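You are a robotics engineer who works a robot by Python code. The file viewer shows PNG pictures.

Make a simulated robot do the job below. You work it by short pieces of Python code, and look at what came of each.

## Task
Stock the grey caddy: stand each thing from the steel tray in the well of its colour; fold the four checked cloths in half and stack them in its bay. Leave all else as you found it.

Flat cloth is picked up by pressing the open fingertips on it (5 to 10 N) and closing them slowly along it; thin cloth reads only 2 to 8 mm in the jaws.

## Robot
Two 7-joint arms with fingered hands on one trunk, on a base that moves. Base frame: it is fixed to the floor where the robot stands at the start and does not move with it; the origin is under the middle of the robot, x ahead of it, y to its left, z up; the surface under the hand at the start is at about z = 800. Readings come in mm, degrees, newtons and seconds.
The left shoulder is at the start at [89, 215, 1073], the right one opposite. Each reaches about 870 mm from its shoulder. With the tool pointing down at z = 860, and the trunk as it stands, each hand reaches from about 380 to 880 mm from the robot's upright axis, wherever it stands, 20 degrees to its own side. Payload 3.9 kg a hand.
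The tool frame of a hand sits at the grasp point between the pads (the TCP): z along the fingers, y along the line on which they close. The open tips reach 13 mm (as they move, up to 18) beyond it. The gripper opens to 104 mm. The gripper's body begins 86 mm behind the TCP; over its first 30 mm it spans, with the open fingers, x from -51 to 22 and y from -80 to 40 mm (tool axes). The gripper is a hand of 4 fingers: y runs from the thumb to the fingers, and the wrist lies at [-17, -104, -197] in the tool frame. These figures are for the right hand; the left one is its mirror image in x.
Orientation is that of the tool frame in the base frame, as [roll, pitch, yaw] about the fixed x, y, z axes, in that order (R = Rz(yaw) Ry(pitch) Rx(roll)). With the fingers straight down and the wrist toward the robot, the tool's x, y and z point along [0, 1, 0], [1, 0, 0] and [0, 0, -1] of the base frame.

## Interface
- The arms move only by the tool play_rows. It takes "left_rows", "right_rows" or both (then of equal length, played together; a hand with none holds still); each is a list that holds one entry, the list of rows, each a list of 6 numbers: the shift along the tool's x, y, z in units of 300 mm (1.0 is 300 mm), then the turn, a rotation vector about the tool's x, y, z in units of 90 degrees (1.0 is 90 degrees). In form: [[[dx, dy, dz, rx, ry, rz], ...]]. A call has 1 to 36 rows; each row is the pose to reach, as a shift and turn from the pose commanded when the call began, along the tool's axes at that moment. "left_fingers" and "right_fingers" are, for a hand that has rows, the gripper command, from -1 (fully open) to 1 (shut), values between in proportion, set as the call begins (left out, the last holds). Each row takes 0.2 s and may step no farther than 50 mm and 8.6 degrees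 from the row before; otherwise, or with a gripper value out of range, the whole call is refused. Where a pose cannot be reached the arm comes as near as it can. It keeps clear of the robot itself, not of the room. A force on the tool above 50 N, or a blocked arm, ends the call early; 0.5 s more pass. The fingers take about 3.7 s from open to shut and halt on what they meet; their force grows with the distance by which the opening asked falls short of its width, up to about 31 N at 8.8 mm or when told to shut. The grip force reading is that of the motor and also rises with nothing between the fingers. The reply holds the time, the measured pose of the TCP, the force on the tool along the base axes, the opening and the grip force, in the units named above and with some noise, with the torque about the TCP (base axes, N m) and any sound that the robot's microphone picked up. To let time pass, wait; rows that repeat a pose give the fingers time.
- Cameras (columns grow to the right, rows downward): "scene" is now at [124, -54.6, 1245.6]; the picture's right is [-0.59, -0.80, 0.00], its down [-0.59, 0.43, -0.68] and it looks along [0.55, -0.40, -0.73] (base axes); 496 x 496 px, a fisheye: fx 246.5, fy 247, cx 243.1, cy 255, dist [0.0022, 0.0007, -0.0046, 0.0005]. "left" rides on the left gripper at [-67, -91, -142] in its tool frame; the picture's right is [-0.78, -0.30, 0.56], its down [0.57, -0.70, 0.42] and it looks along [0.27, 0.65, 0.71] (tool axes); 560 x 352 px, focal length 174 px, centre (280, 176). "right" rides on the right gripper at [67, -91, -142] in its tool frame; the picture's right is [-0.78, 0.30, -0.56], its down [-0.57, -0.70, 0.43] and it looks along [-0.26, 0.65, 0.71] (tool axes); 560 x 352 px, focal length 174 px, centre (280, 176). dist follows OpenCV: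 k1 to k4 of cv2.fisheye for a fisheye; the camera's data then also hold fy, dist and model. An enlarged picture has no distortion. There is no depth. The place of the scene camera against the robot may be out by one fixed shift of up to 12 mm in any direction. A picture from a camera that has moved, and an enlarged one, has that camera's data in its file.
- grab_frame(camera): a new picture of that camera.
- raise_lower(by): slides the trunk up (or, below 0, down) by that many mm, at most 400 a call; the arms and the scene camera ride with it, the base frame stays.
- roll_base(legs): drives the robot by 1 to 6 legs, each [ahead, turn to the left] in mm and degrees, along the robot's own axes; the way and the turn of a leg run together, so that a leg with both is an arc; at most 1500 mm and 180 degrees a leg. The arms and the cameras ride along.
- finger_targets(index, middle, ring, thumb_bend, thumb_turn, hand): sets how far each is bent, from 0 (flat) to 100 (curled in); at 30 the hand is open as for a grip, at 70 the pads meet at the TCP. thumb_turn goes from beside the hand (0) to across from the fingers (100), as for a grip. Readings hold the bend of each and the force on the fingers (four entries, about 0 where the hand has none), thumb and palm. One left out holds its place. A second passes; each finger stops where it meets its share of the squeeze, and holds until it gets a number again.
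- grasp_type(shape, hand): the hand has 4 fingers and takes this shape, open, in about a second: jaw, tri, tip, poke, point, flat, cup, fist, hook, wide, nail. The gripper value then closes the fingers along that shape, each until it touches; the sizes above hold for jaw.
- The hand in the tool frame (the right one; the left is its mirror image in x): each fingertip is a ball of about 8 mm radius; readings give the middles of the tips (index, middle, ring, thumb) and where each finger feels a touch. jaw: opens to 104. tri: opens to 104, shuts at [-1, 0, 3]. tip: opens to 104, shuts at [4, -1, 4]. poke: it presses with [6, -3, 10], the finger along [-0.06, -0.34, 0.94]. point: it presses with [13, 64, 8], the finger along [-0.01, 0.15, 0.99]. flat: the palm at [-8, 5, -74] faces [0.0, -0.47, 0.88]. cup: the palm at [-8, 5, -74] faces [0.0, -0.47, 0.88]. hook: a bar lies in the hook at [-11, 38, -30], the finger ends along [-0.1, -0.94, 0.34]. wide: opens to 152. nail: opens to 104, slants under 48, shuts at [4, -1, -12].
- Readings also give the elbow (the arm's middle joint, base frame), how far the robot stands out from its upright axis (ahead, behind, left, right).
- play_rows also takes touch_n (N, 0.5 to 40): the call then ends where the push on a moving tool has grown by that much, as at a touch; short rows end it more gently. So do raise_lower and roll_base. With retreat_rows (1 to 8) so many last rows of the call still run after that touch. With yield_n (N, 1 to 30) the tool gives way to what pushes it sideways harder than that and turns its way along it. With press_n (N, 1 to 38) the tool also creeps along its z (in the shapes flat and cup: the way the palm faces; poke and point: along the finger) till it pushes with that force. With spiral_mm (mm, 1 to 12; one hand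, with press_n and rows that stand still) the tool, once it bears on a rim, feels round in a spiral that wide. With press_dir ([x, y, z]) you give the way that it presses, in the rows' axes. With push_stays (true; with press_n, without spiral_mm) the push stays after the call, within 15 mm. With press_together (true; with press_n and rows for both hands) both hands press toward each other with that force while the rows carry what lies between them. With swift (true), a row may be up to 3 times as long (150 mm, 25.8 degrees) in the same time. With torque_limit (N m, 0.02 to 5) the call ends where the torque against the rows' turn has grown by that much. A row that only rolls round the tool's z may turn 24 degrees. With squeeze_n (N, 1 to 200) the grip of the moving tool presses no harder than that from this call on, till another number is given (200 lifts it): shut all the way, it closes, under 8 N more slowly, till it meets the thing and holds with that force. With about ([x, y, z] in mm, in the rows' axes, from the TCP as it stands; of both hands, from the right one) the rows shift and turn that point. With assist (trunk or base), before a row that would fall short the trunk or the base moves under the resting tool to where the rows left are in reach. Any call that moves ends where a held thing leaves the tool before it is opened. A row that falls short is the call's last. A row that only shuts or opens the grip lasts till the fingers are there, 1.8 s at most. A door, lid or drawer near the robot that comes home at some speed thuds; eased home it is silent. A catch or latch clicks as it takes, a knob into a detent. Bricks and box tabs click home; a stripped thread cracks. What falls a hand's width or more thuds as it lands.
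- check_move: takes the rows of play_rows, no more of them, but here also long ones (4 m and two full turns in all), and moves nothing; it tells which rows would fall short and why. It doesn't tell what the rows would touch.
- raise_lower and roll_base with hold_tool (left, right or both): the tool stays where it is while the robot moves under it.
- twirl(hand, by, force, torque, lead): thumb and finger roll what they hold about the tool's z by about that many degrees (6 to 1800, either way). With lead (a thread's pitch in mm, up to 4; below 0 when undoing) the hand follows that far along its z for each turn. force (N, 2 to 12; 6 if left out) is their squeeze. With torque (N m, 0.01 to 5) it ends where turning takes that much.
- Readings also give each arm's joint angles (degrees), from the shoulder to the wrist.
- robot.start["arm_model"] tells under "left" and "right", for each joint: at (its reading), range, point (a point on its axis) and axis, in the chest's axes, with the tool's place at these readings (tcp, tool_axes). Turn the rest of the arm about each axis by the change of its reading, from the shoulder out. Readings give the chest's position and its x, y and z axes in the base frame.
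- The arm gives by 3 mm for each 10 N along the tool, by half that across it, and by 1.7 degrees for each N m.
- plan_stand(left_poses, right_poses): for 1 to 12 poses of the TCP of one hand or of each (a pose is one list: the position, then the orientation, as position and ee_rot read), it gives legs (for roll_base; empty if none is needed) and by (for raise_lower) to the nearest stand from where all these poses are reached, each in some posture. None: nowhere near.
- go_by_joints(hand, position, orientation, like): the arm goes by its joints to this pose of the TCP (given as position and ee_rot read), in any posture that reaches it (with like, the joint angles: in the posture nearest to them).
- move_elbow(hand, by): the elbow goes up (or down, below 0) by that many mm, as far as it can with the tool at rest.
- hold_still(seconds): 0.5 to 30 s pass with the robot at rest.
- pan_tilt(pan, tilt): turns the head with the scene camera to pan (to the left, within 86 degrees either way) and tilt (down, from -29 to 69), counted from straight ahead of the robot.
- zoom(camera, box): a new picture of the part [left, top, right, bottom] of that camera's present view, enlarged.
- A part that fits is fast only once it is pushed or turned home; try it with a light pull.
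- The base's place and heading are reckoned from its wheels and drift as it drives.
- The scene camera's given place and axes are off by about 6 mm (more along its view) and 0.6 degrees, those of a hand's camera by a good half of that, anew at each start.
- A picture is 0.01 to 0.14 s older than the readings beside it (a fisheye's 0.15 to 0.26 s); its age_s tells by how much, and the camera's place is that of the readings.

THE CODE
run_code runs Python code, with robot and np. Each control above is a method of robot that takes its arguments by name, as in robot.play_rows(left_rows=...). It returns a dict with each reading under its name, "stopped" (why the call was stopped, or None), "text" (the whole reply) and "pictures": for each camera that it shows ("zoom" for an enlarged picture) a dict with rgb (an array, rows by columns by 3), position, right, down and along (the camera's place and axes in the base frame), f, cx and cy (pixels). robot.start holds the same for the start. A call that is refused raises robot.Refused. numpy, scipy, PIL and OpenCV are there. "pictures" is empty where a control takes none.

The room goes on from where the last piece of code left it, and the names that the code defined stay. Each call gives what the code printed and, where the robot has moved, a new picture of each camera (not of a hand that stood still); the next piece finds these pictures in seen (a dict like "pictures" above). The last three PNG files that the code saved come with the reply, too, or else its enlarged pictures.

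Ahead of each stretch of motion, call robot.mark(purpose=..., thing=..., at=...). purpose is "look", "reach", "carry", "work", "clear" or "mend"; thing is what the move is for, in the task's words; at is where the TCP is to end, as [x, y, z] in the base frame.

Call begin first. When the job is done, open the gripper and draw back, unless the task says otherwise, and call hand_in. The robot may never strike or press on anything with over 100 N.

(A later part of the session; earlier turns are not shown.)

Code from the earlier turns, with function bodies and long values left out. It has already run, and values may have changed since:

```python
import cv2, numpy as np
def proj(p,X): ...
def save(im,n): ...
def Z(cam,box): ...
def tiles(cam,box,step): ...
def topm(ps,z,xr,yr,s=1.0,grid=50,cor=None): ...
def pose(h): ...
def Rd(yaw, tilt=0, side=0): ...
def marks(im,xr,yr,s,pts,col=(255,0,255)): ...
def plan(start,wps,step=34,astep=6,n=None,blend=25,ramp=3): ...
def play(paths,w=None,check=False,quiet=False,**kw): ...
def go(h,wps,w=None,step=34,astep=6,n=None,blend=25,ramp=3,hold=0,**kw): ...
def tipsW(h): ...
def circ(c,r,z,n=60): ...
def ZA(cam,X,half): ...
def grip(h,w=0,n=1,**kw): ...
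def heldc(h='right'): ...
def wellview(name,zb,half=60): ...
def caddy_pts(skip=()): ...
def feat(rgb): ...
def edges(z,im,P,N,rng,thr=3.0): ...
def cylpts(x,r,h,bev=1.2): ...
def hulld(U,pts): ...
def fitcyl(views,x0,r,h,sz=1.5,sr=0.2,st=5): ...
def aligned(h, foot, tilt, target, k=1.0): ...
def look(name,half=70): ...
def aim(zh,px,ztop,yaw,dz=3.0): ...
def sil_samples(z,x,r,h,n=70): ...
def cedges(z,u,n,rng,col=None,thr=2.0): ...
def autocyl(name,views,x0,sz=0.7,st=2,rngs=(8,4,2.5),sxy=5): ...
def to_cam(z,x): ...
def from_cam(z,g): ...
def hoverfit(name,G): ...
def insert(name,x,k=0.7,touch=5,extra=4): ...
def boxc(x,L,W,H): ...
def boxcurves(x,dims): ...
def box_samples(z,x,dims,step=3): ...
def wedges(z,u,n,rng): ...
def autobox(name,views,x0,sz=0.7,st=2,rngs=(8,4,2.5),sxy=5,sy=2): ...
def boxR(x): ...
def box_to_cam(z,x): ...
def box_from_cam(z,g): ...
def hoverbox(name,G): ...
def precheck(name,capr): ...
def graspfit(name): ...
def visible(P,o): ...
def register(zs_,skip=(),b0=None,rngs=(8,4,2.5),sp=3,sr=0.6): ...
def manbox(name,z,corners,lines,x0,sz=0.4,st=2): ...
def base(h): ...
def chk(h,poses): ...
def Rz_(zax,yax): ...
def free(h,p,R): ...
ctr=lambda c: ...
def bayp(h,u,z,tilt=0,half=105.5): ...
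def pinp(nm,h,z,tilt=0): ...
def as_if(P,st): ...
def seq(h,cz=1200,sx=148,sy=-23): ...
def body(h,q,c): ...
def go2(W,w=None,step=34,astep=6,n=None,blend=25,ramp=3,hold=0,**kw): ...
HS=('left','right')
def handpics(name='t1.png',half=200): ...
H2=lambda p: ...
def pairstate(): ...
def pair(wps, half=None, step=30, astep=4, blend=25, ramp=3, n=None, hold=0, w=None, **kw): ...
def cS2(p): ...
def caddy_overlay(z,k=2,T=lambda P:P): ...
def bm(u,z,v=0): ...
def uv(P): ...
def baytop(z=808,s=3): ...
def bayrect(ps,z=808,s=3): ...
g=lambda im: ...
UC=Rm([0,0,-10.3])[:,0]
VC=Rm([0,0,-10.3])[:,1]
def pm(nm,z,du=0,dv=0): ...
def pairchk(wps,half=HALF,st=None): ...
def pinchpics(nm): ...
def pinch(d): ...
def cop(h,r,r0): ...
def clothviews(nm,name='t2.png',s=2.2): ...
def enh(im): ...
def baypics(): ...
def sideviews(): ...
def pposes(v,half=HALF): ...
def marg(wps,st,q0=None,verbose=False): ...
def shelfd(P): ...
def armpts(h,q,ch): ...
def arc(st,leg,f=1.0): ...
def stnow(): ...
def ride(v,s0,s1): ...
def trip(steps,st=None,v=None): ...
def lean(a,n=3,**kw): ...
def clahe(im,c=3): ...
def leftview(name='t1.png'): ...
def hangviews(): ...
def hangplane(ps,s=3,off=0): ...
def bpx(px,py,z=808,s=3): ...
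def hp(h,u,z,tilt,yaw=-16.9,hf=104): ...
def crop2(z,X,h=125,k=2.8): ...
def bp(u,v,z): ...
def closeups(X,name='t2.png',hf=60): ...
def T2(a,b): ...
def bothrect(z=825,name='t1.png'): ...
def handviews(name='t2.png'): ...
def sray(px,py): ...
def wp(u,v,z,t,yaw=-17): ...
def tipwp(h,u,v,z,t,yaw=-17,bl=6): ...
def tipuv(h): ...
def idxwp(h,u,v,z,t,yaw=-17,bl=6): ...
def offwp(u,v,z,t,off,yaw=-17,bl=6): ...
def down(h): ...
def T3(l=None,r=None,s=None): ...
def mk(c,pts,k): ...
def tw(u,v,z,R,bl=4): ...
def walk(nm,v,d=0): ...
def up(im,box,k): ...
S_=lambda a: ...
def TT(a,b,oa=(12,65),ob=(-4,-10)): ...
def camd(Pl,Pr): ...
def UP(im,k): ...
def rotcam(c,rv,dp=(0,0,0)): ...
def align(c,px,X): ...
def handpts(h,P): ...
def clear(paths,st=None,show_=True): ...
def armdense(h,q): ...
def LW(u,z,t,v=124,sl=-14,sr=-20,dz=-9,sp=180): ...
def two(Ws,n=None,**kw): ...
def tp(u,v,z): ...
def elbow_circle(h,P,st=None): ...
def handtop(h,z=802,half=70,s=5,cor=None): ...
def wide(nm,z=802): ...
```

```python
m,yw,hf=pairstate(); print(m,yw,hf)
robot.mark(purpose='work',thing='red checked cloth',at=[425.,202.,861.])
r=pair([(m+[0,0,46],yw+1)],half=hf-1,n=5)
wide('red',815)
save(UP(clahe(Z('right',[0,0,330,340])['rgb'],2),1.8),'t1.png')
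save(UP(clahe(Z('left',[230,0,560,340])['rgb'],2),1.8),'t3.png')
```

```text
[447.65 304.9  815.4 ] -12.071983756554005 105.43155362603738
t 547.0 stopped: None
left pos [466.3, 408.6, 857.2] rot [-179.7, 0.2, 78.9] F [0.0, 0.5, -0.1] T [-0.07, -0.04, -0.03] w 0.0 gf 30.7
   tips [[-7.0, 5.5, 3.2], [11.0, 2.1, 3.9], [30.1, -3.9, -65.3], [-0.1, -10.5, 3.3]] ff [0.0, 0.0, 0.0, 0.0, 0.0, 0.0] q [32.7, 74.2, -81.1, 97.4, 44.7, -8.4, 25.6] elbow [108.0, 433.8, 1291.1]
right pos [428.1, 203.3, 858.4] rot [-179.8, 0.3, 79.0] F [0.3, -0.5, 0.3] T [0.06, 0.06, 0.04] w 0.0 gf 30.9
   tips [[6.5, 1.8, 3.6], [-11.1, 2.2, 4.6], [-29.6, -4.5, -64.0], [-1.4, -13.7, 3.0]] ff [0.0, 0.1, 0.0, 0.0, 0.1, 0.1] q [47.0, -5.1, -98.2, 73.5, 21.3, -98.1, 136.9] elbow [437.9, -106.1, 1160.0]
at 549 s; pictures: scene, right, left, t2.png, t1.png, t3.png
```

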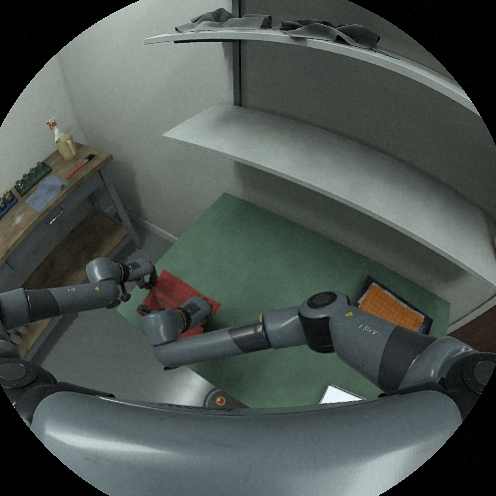

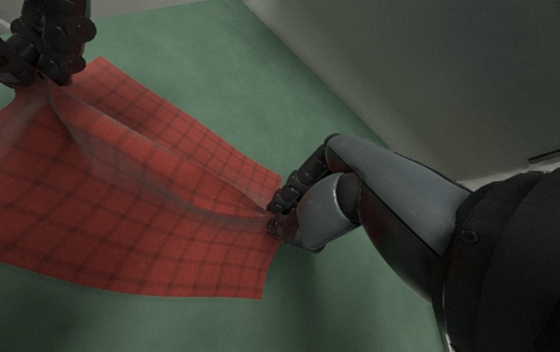

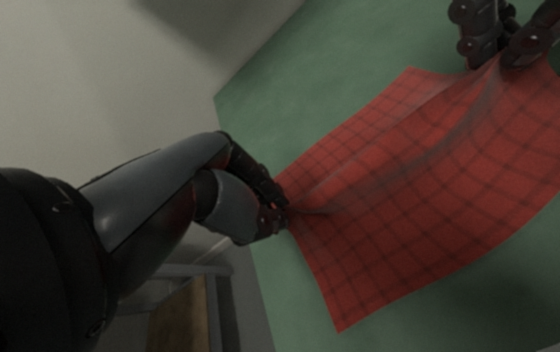

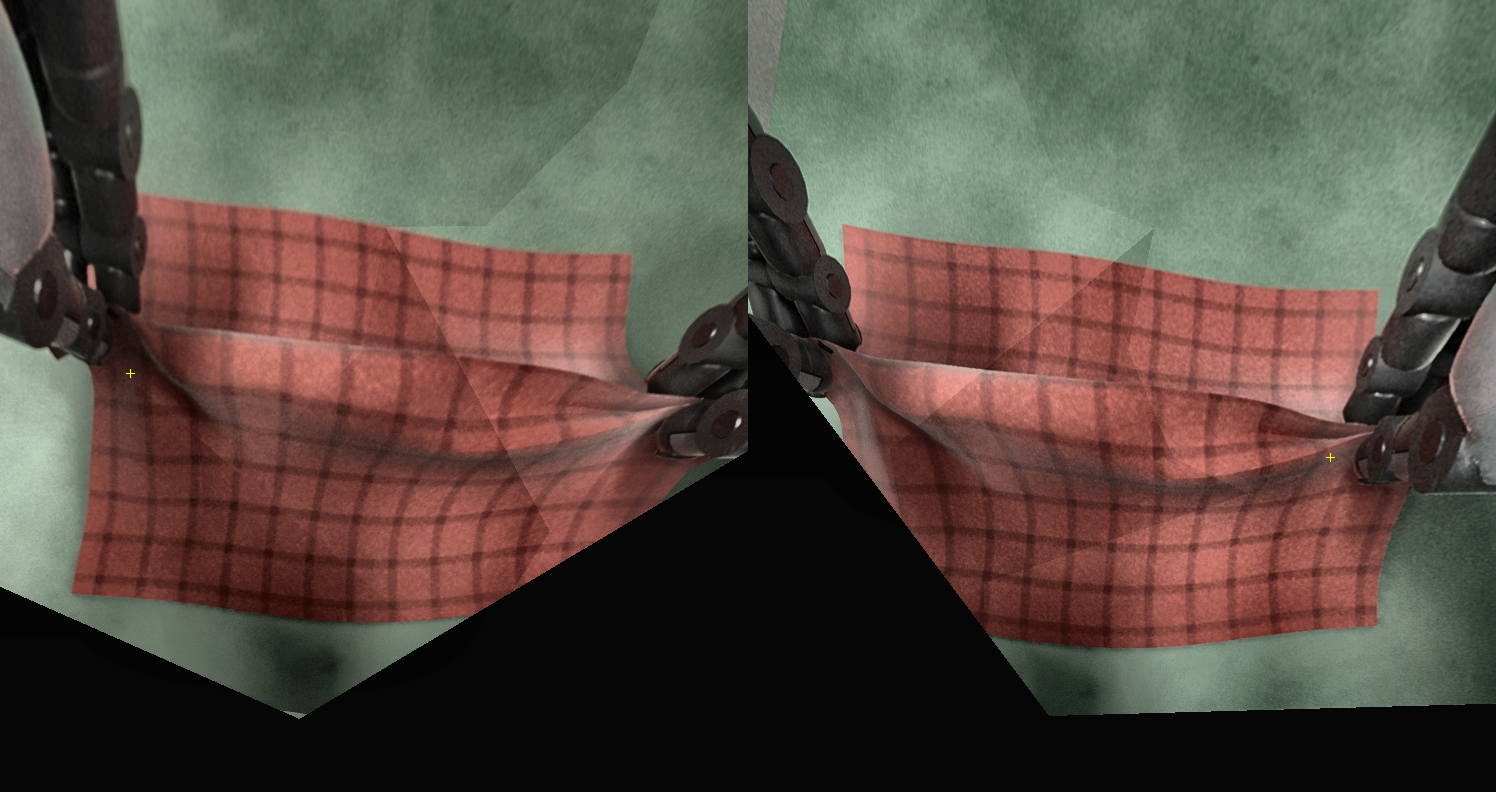

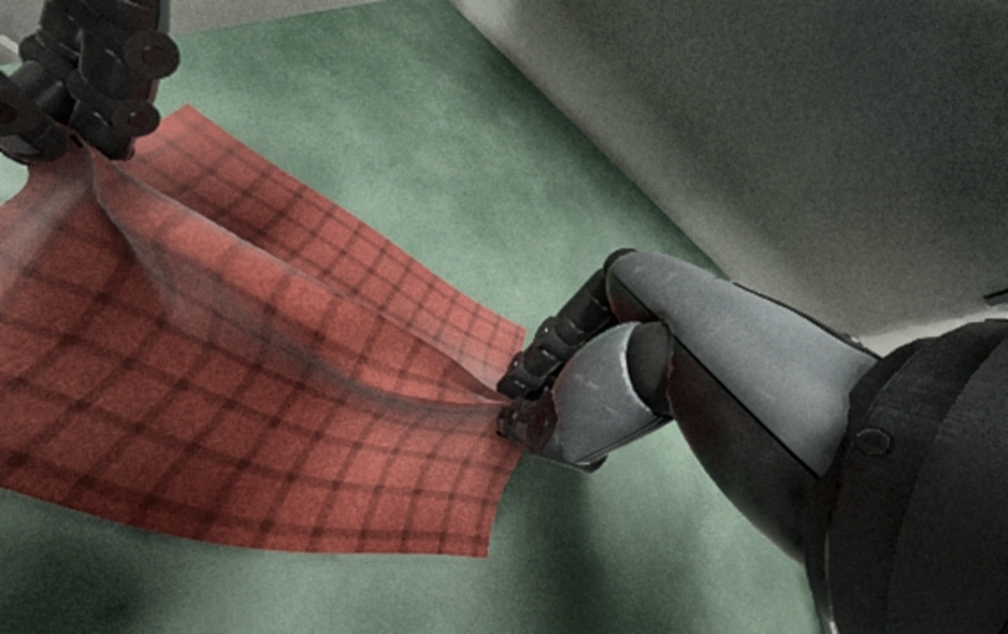

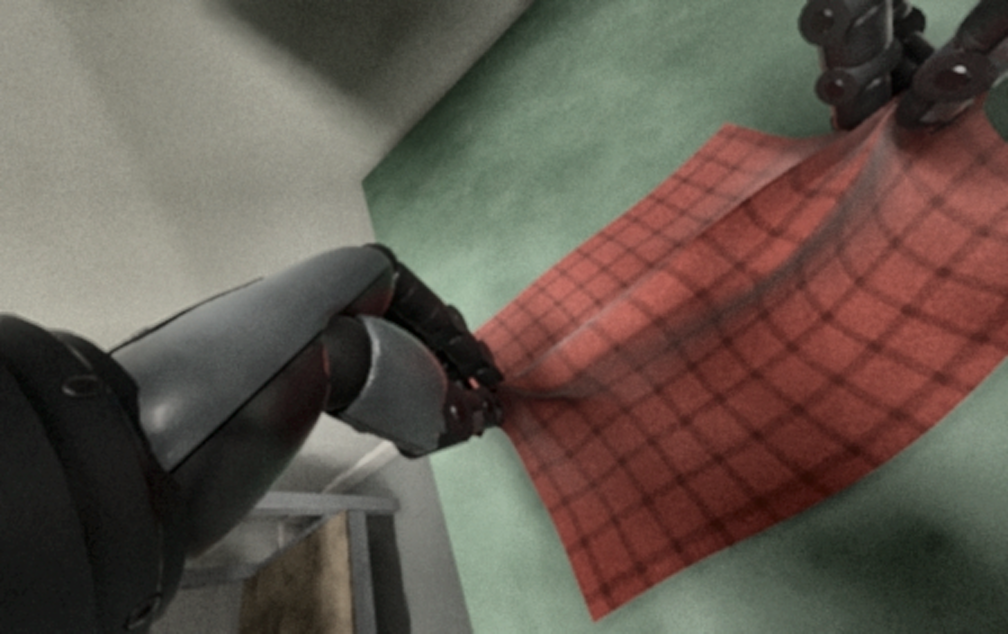

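```python
robot.mark(purpose='mend',thing='red checked cloth',at=[462.,409.,816.])
pl_,Rl_=base('left'); pr_,Rr_=base('right')
r=go2({'left':[(np.r_[pl_[:2]+6*UC[:2],819],Rd(-10.5,1.5))],'right':[(np.r_[pr_[:2],846],Rr_)]},n=4,quiet=True)
r=play({'left':[base('left')]*2},w=54)
wide('red',806)
save(UP(clahe(Z('right',[0,10,220,180])['rgb'],2),1.8),'t1.png')
save(UP(clahe(Z('left',[230,120,450,340])['rgb'],2),1.8),'t3.png')
```

```text
t 551.3 stopped: None
left pos [471.6, 407.2, 818.1] rot [178.9, 0.0, 79.7] F [0.3, 0.4, 0.1] T [-0.04, 0.02, -0.02] w 54.4 gf 0.0
   tips [[-9.5, 34.7, 4.1], [11.6, 34.4, 4.0], [30.0, -6.7, -53.8], [-0.7, -35.4, 3.3]] ff [0.1, 0.0, 0.1, 0.1, 0.0, 0.0] q [27.7, 67.0, -77.3, 89.0, 41.2, -6.0, 25.1] elbow [113.1, 420.0, 1252.9]
at 552 s; pictures: scene, right, left, t2.png, t1.png, t3.png
```

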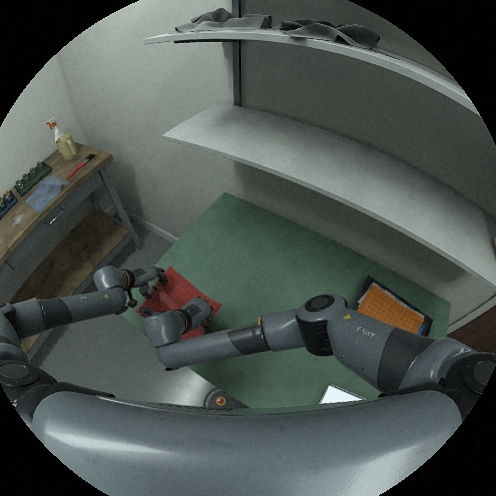

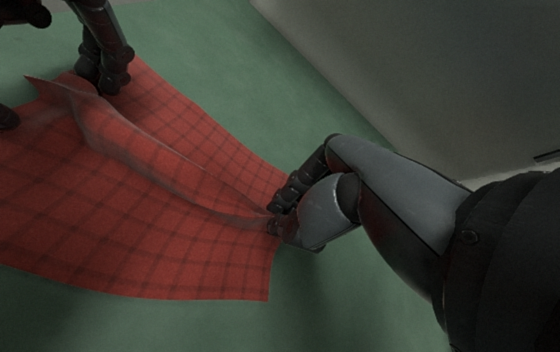

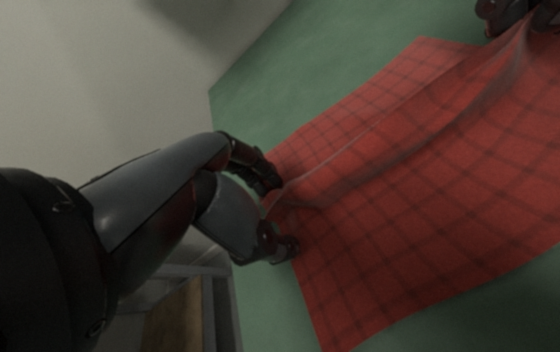

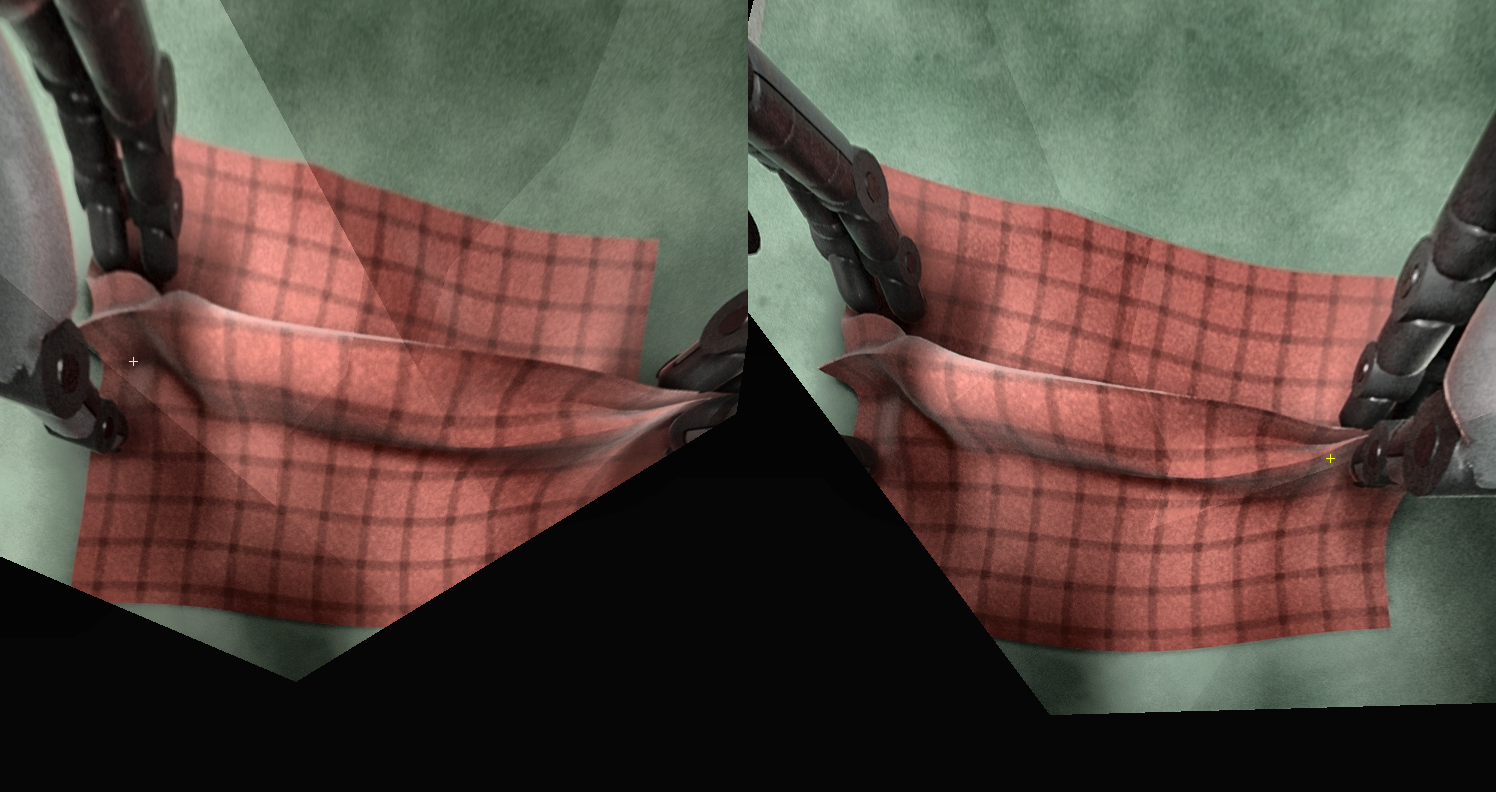

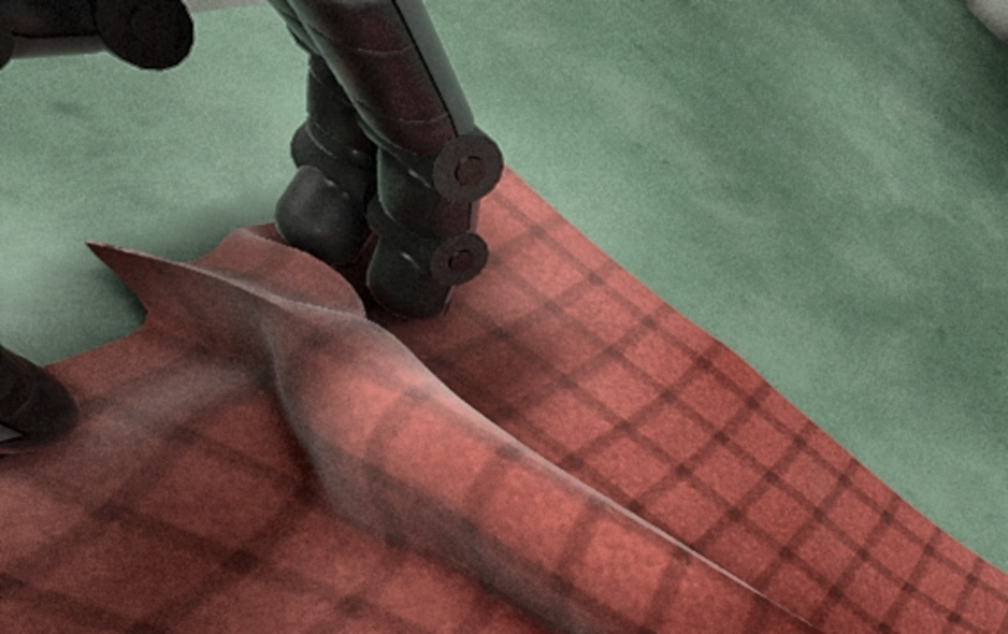

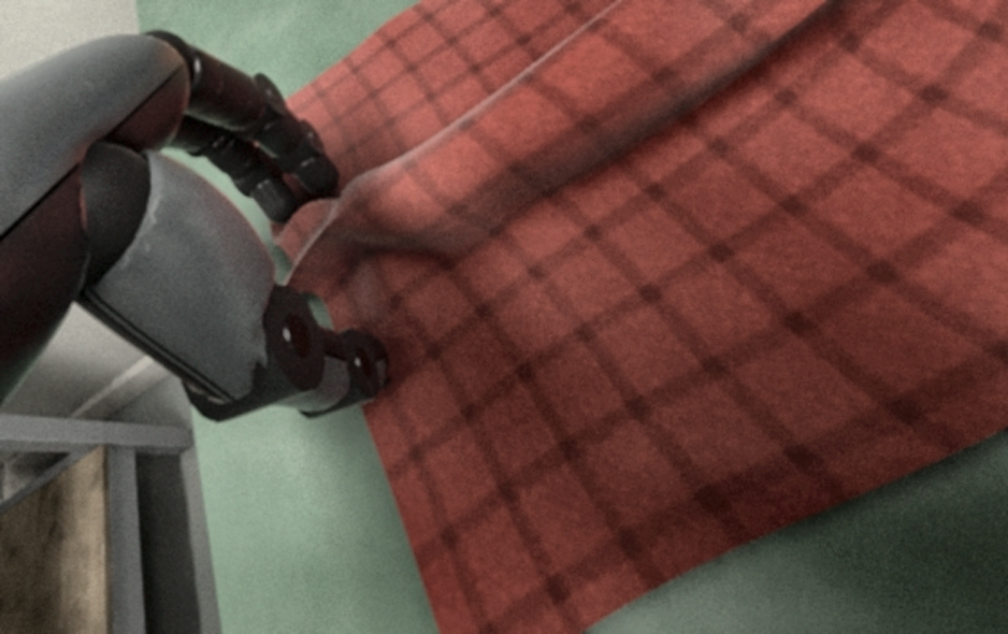

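```python
pl_,Rl_=base('left'); offL=np.array([1,34.5,4]); tip0=pl_+Rl_@offL; Rf=Rd(-10.5,-14)
robot.mark(purpose='mend',thing='red checked cloth',at=[float(x) for x in tip0+48*UC-Rf@offL])
r=go('left',[(np.r_[tip0[:2],811.5]-Rf@offL,Rf)],n=3,quiet=True)
p0,R0=base('left')
ps=[(p0,R0)]*3+plan((p0,R0),[(p0+48*UC+4*VC,R0)],n=8)
r=play({'left':ps},press_n=4,press_dir=down('left'))
wide('red',804)
save(UP(clahe(Z('right',[0,0,220,170])['rgb'],2),1.8),'t1.png')
```

```text
t 556.1 stopped: None
left pos [521.1, 402.4, 823.8] rot [-166.0, 0.2, 79.7] F [-2.2, -0.7, 3.5] T [-0.11, -0.1, -0.06] w 55.2 gf 0.1
   tips [[-9.8, 36.7, 3.8], [10.6, 35.9, 4.0], [30.0, -6.7, -53.8], [-0.7, -35.4, 3.3]] ff [0.0, 0.0, 0.0, 0.0, 0.0, 0.0] q [52.2, 58.0, -95.7, 81.8, 71.0, -22.3, 13.0] elbow [214.0, 414.8, 1280.1]
at 556 s; pictures: scene, left, t2.png, t1.png
```

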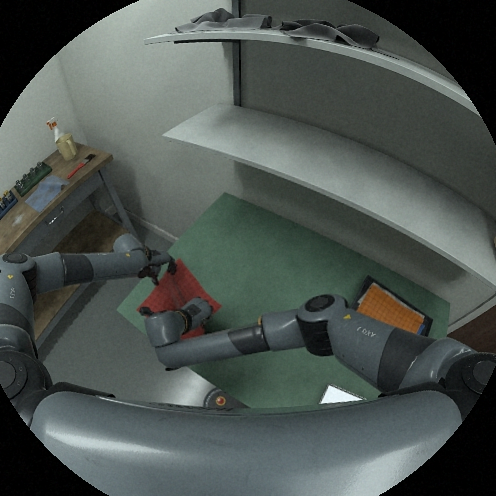

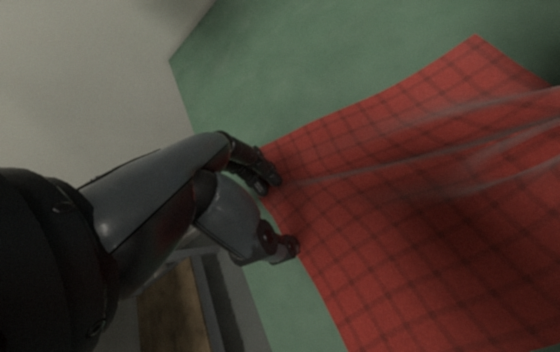

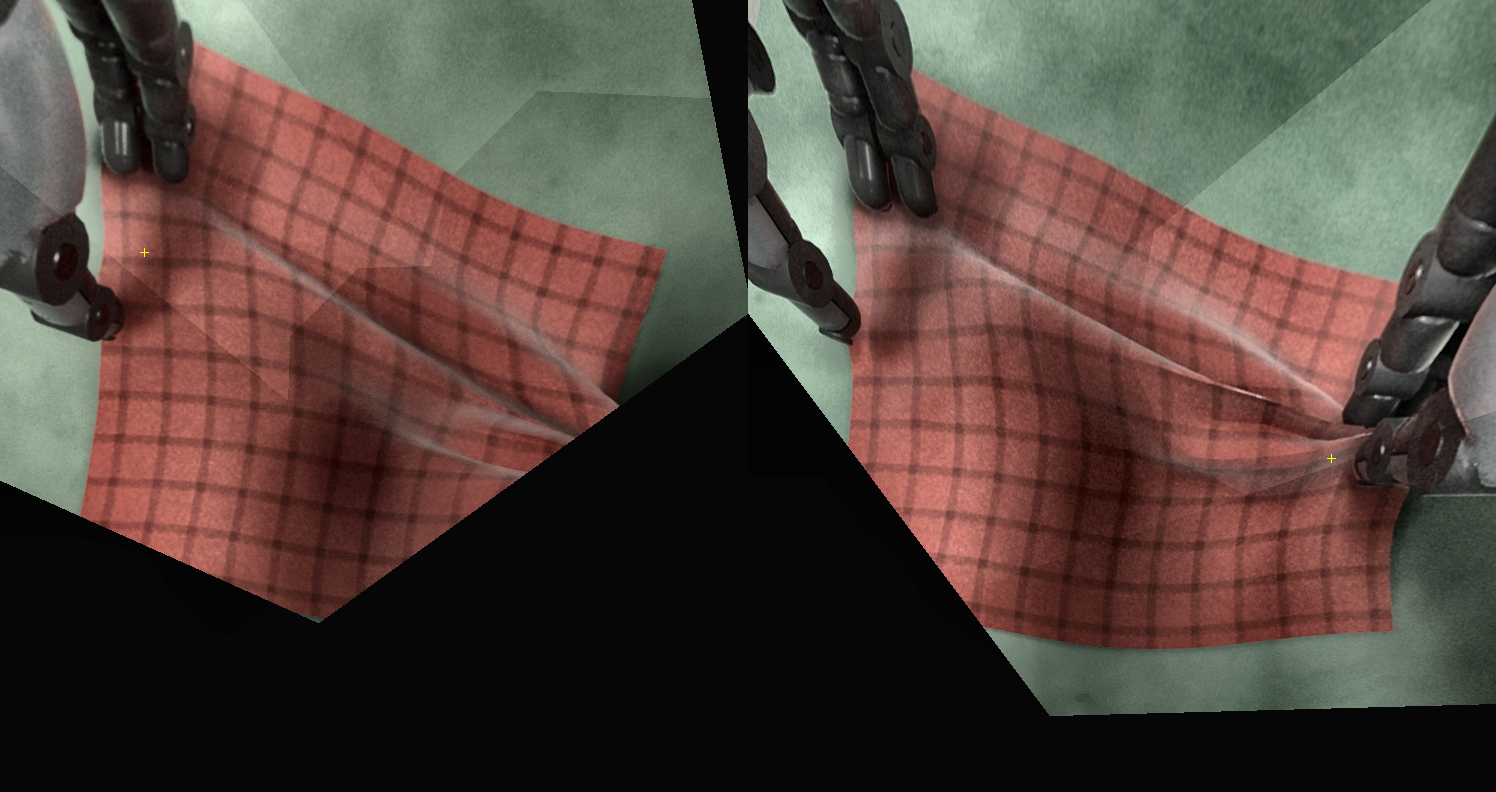

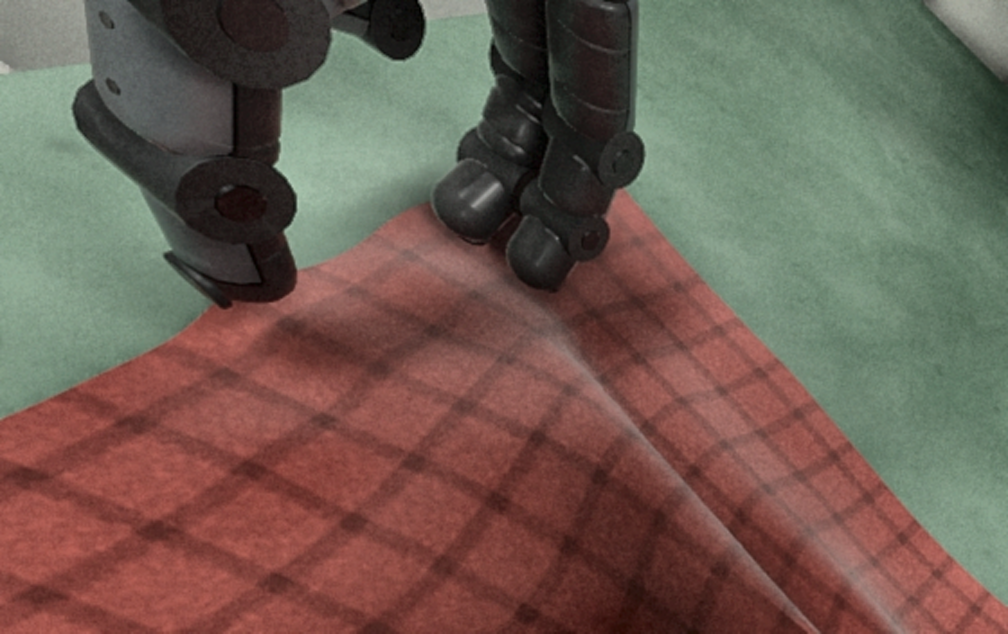

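```python
robot.mark(purpose='mend',thing='red checked cloth',at=[479.,392.,816.])
p0,R0=base('left')
r=go('left',[(p0+[-6,0,12],Rd(-9,-9),8),(np.array([479,392,828.]),Rd(-5,1.5),8),(np.array([479,392,819.]),Rd(-5,1.5))],n=7,quiet=True)
F0=np.array(r['left_ft_force']); T0=np.array(r['left_ft_torque'])
r=play({'left':[base('left')]*4},press_n=7)
F=np.array(r['left_ft_force'])-F0; T=np.array(r['left_ft_torque'])-T0; print('F',F,'T',T,'cop xy mm',-T[1]/F[2]*1000,T[0]/F[2]*1000)
save(clahe(handtop('left',z=803),2),'t1.png'); wide('red',803)
```

```text
t 559.2 stopped: None
left pos [480.7, 391.8, 816.1] rot [178.8, -0.1, 85.1] F [-0.6, 0.2, 7.9] T [0.0, 0.3, 0.0] w 55.6 gf 0.1
   tips [[-10.2, 34.3, 4.7], [11.2, 34.3, 4.0], [30.0, -6.7, -53.8], [-0.3, -37.1, 3.4]] ff [0.0, 0.0, 0.0, 0.0, 0.5, 0.0] q [21.0, 63.2, -69.0, 88.8, 26.3, -11.5, 38.4] elbow [101.1, 408.0, 1227.9]
F [-0.9 -0.1  7.8] T [0.03 0.27 0.02] cop xy mm -34.61538461538462 3.8461538461538454
at 560 s; pictures: scene, left, t1.png, t2.png
```

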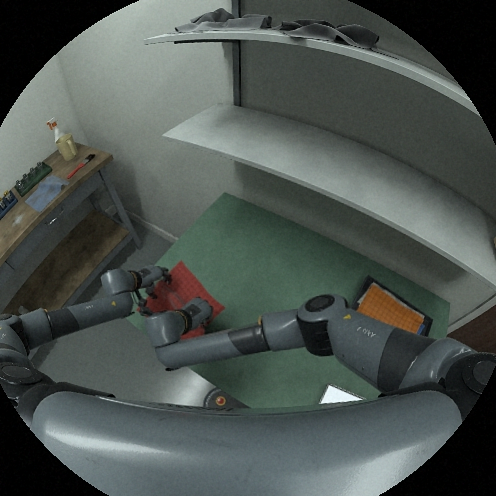

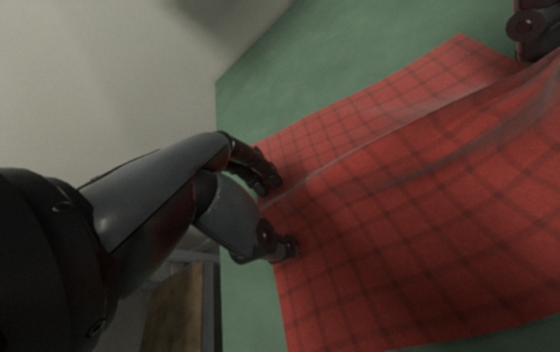

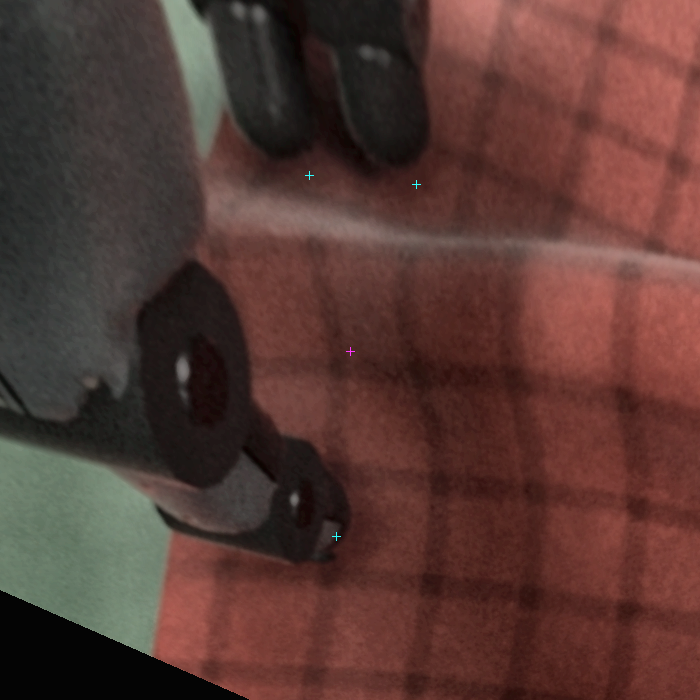

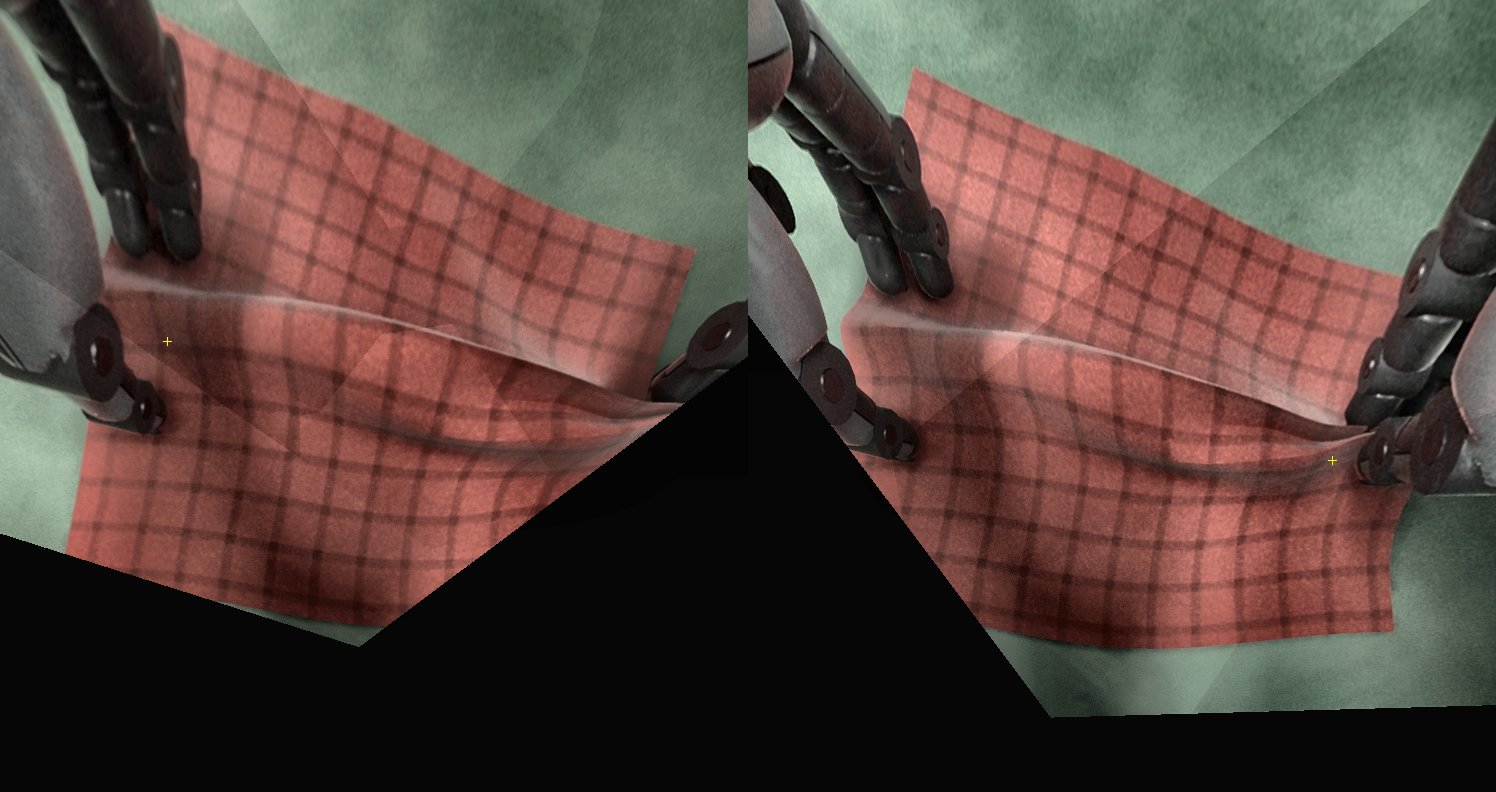

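```python
zr=Z('right',[0,10,170,140]); im=UP(clahe(zr['rgb'],2),1.8).copy()
p,R=pose('left'); TW=tipsW('left')
zr2,a,e=zr,0,0
U_=np.array([np.cos(np.radians(-5)),np.sin(np.radians(-5)),0])
for du in range(-40,41,10):
    for z in (803,813,823):
        X=np.r_[p[:2],z]+du*U_; u=proj(zr,X)*1.8; cv2.circle(im,(int(u[0]),int(u[1])),2,(255,255,0) if du else (0,255,0),-1)
for t in TW[[0,1,3]]: u=proj(zr,t)*1.8; cv2.circle(im,(int(u[0]),int(u[1])),4,(0,255,255),-1)
save(im,'t1.png'); save(UP(clahe(Z('left',[240,150,360,280])['rgb'],2),1.8),'t2.png')
```

```text
Traceback (most recent call last):
  File "code289", line 8, in <module>
    for t in TW[[0,1,3]]: u=proj(zr,t)*1.8; cv2.circle(im,(int(u[0]),int(u[1])),4,(0,255,255),-1)
             ~~^^^^^^^^^
TypeError: list indices must be integers or slices, not list
at 561 s; pictures: 3064_zoom.png
```

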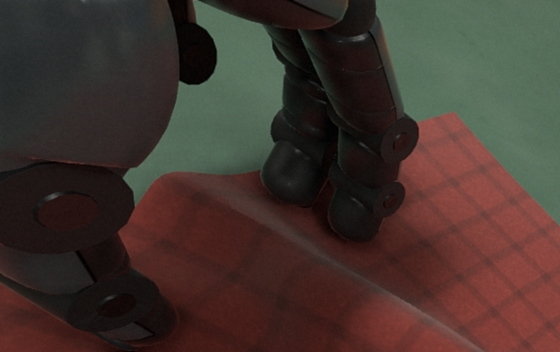

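```python
TW=np.array(TW)
zr=align(zr,np.array([(353,213),(291,175),(150,318)]),TW[[0,1,3]]); print(zr[1:]); zr=zr[0]
im=UP(clahe(zr['rgb'],2),1.8).copy()
for du in range(-40,41,10):
    for z in (804,814,824):
        X=np.r_[p[:2],z]+du*U_; u=proj(zr,X)*1.8; cv2.circle(im,(int(u[0]),int(u[1])),3,(255,255,0) if du else (0,255,0),-1)
for t in TW[[0,1,3]]: u=proj(zr,t)*1.8; cv2.circle(im,(int(u[0]),int(u[1])),4,(0,255,255),-1)
save(im,'t1.png'); save(UP(clahe(Z('left',[240,150,360,280])['rgb'],2),1.8),'t2.png')
```

```text
(array([ 2.16, -0.  , -3.59]), np.float64(2.8))
at 561 s; pictures: t1.png, t2.png
```

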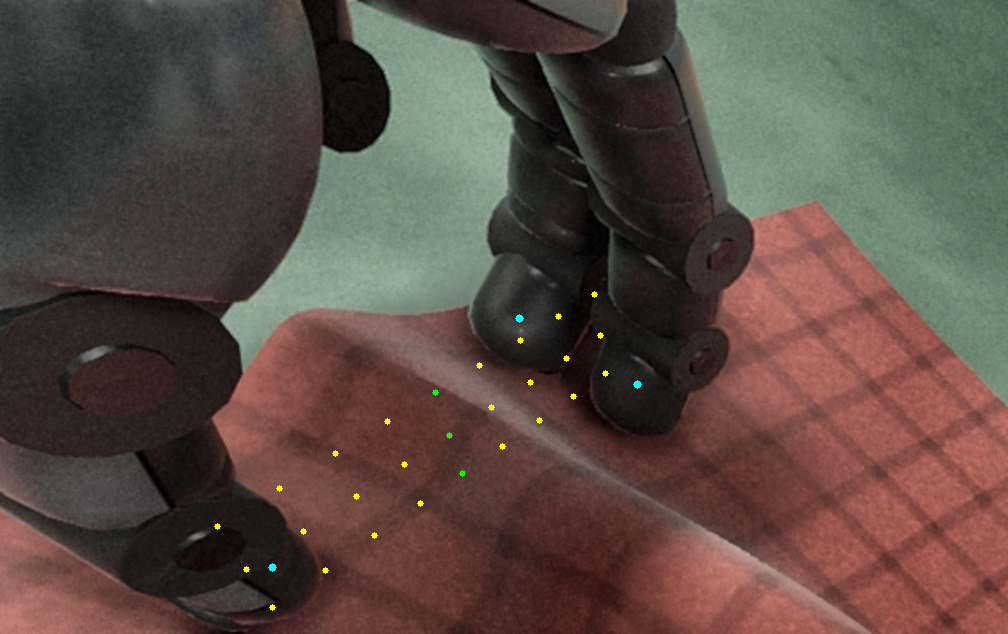

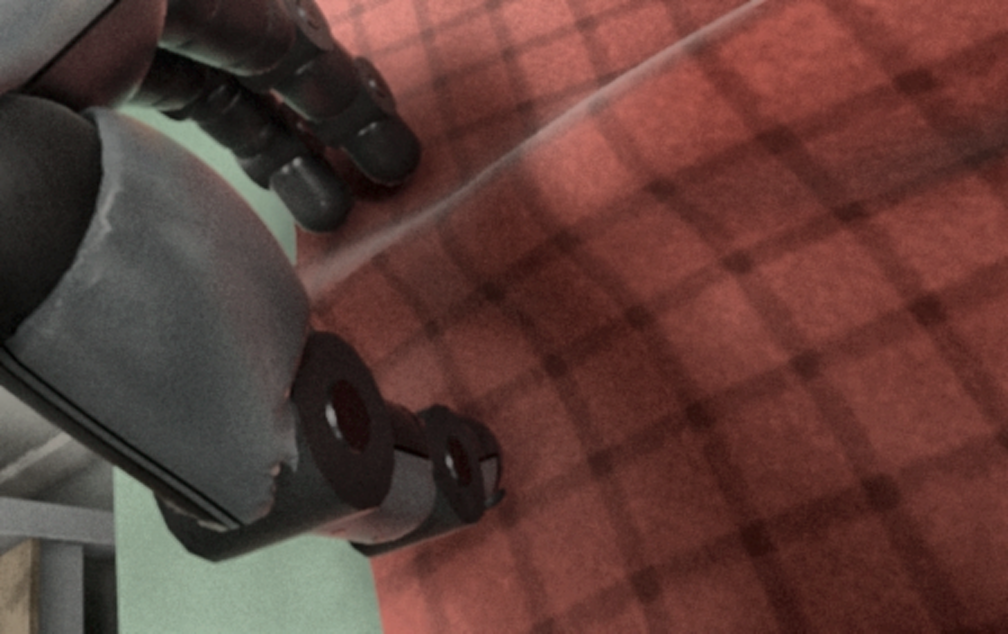

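```python
c_=np.r_[p[:2],0]
r=go('left',[(c_-2*U_+[0,0,834],Rd(-5,0.5))],n=3,quiet=True)
r=go('left',[(c_-13*U_+[0,0,832],Rd(-5,0.5),4),(c_-8*U_+[0,0,819],Rd(-5,0.5))],w=44,n=5,quiet=True)
F0=np.array(r['left_ft_force']); T0=np.array(r['left_ft_torque'])
r=play({'left':[base('left')]*4},press_n=7)
F=np.array(r['left_ft_force'])-F0; T=np.array(r['left_ft_torque'])-T0; print('F',F,'T',T,'cop xy mm',-T[1]/F[2]*1000,T[0]/F[2]*1000)
save(clahe(handtop('left',z=803),2),'t1.png'); save(UP(clahe(Z('right',[0,10,170,140])['rgb'],2),1.8),'t2.png')
```

```text
t 564.7 stopped: None
left pos [472.7, 392.5, 815.8] rot [179.5, -0.1, 85.0] F [-0.7, 1.6, 6.3] T [0.01, 0.0, 0.01] w 43.2 gf 0.0
   tips [[-9.4, 29.0, 5.0], [11.7, 28.9, 3.9], [30.0, -6.7, -53.8], [-0.2, -30.5, 2.7]] ff [0.0, 0.0, 0.0, 0.0, 0.0, 0.1] q [20.5, 64.2, -69.1, 89.9, 26.6, -11.7, 38.2] elbow [96.9, 410.1, 1232.1]
F [-0.8  1.3  6.2] T [0.04 0.01 0.02] cop xy mm -1.6129032258064515 6.451612903225806
at 565 s; pictures: scene, left, t1.png, t2.png
```

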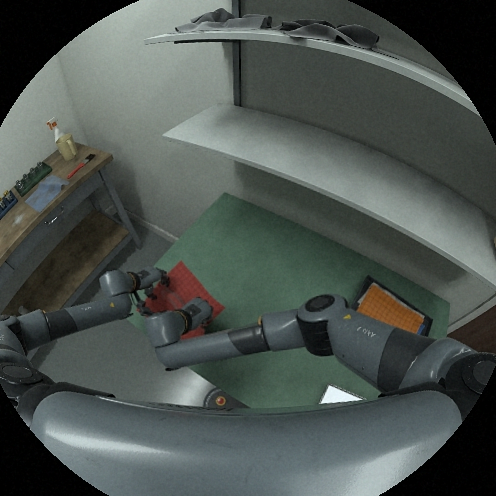

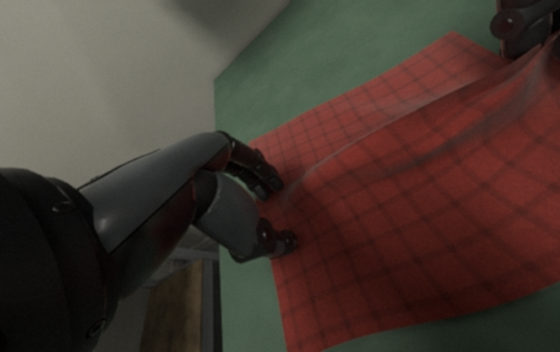

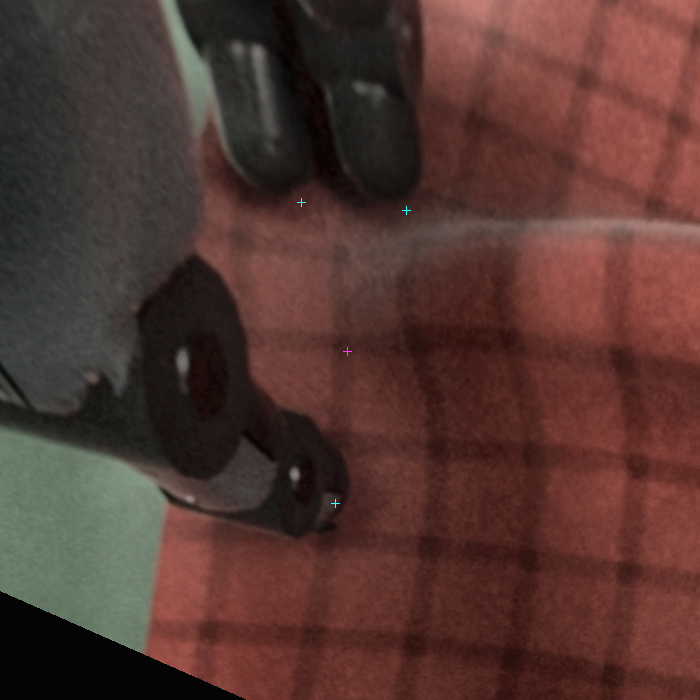

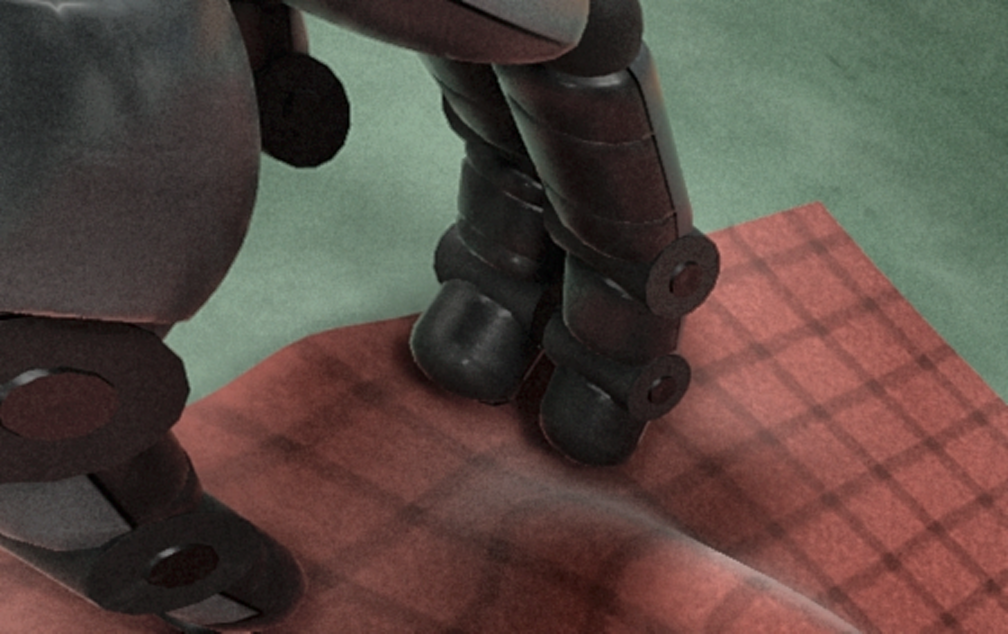

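```python
r=play({'left':[base('left')]*6},w=0,press_n=7)
save(UP(clahe(Z('right',[0,10,190,150])['rgb'],2),1.8),'t1.png')
pl_,Rl_=base('left'); pr_,Rr_=base('right'); print(np.linalg.norm((pl_-pr_)[:2]))
r=go2({'left':[(np.r_[pl_[:2]+3*VC[:2],862],Rd(-10,0.5))],'right':[(np.r_[pr_[:2],860],Rd(-10))]},n=5)
wide('red',815); save(UP(clahe(Z('right',[0,0,330,340])['rgb'],2),1.8),'t3.png')
```

```text
t 569.4 stopped: None
left pos [471.8, 391.8, 816.6] rot [179.6, 0.1, 85.0] F [-2.8, 0.2, 7.1] T [-0.09, 0.07, -0.04] w 0.0 gf 31.3
   tips [[-7.0, 3.7, 3.8], [10.7, 0.7, 2.7], [30.1, -4.9, -64.1], [0.3, -11.2, 3.2]] ff [0.1, 0.0, 0.0, 0.0, 0.0, 0.1] q [20.9, 64.5, -69.5, 90.2, 27.0, -11.7, 38.2] elbow [97.7, 409.9, 1233.1]
194.7466559404808
t 571.3 stopped: None
left pos [472.5, 395.9, 858.1] rot [179.5, 0.0, 79.9] F [0.0, 0.3, -0.1] T [-0.07, -0.04, -0.02] w 0.0 gf 31.4
   tips [[-7.0, 3.7, 3.8], [10.7, 0.7, 2.7], [29.7, -3.6, -63.8], [2.6, -11.0, 3.2]] ff [0.0, 0.0, 0.1, 0.0, 0.0, 0.0] q [30.1, 73.1, -78.6, 97.6, 34.6, -9.3, 34.7] elbow [105.1, 431.1, 1282.0]
right pos [428.1, 202.4, 859.1] rot [-179.8, 0.4, 80.0] F [0.6, -0.5, 0.2] T [0.07, 0.08, 0.03] w 0.0 gf 30.9
   tips [[6.5, 1.8, 3.6], [-11.1, 2.2, 4.6], [-29.6, -4.5, -64.0], [-1.4, -13.7, 3.0]] ff [0.0, 0.0, 0.0, 0.0, 0.0, 0.0] q [46.8, -4.6, -98.1, 74.1, 20.7, -98.0, 136.0] elbow [439.1, -108.2, 1159.8]
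at 572 s; pictures: scene, right, left, t1.png, t2.png, t3.png
```

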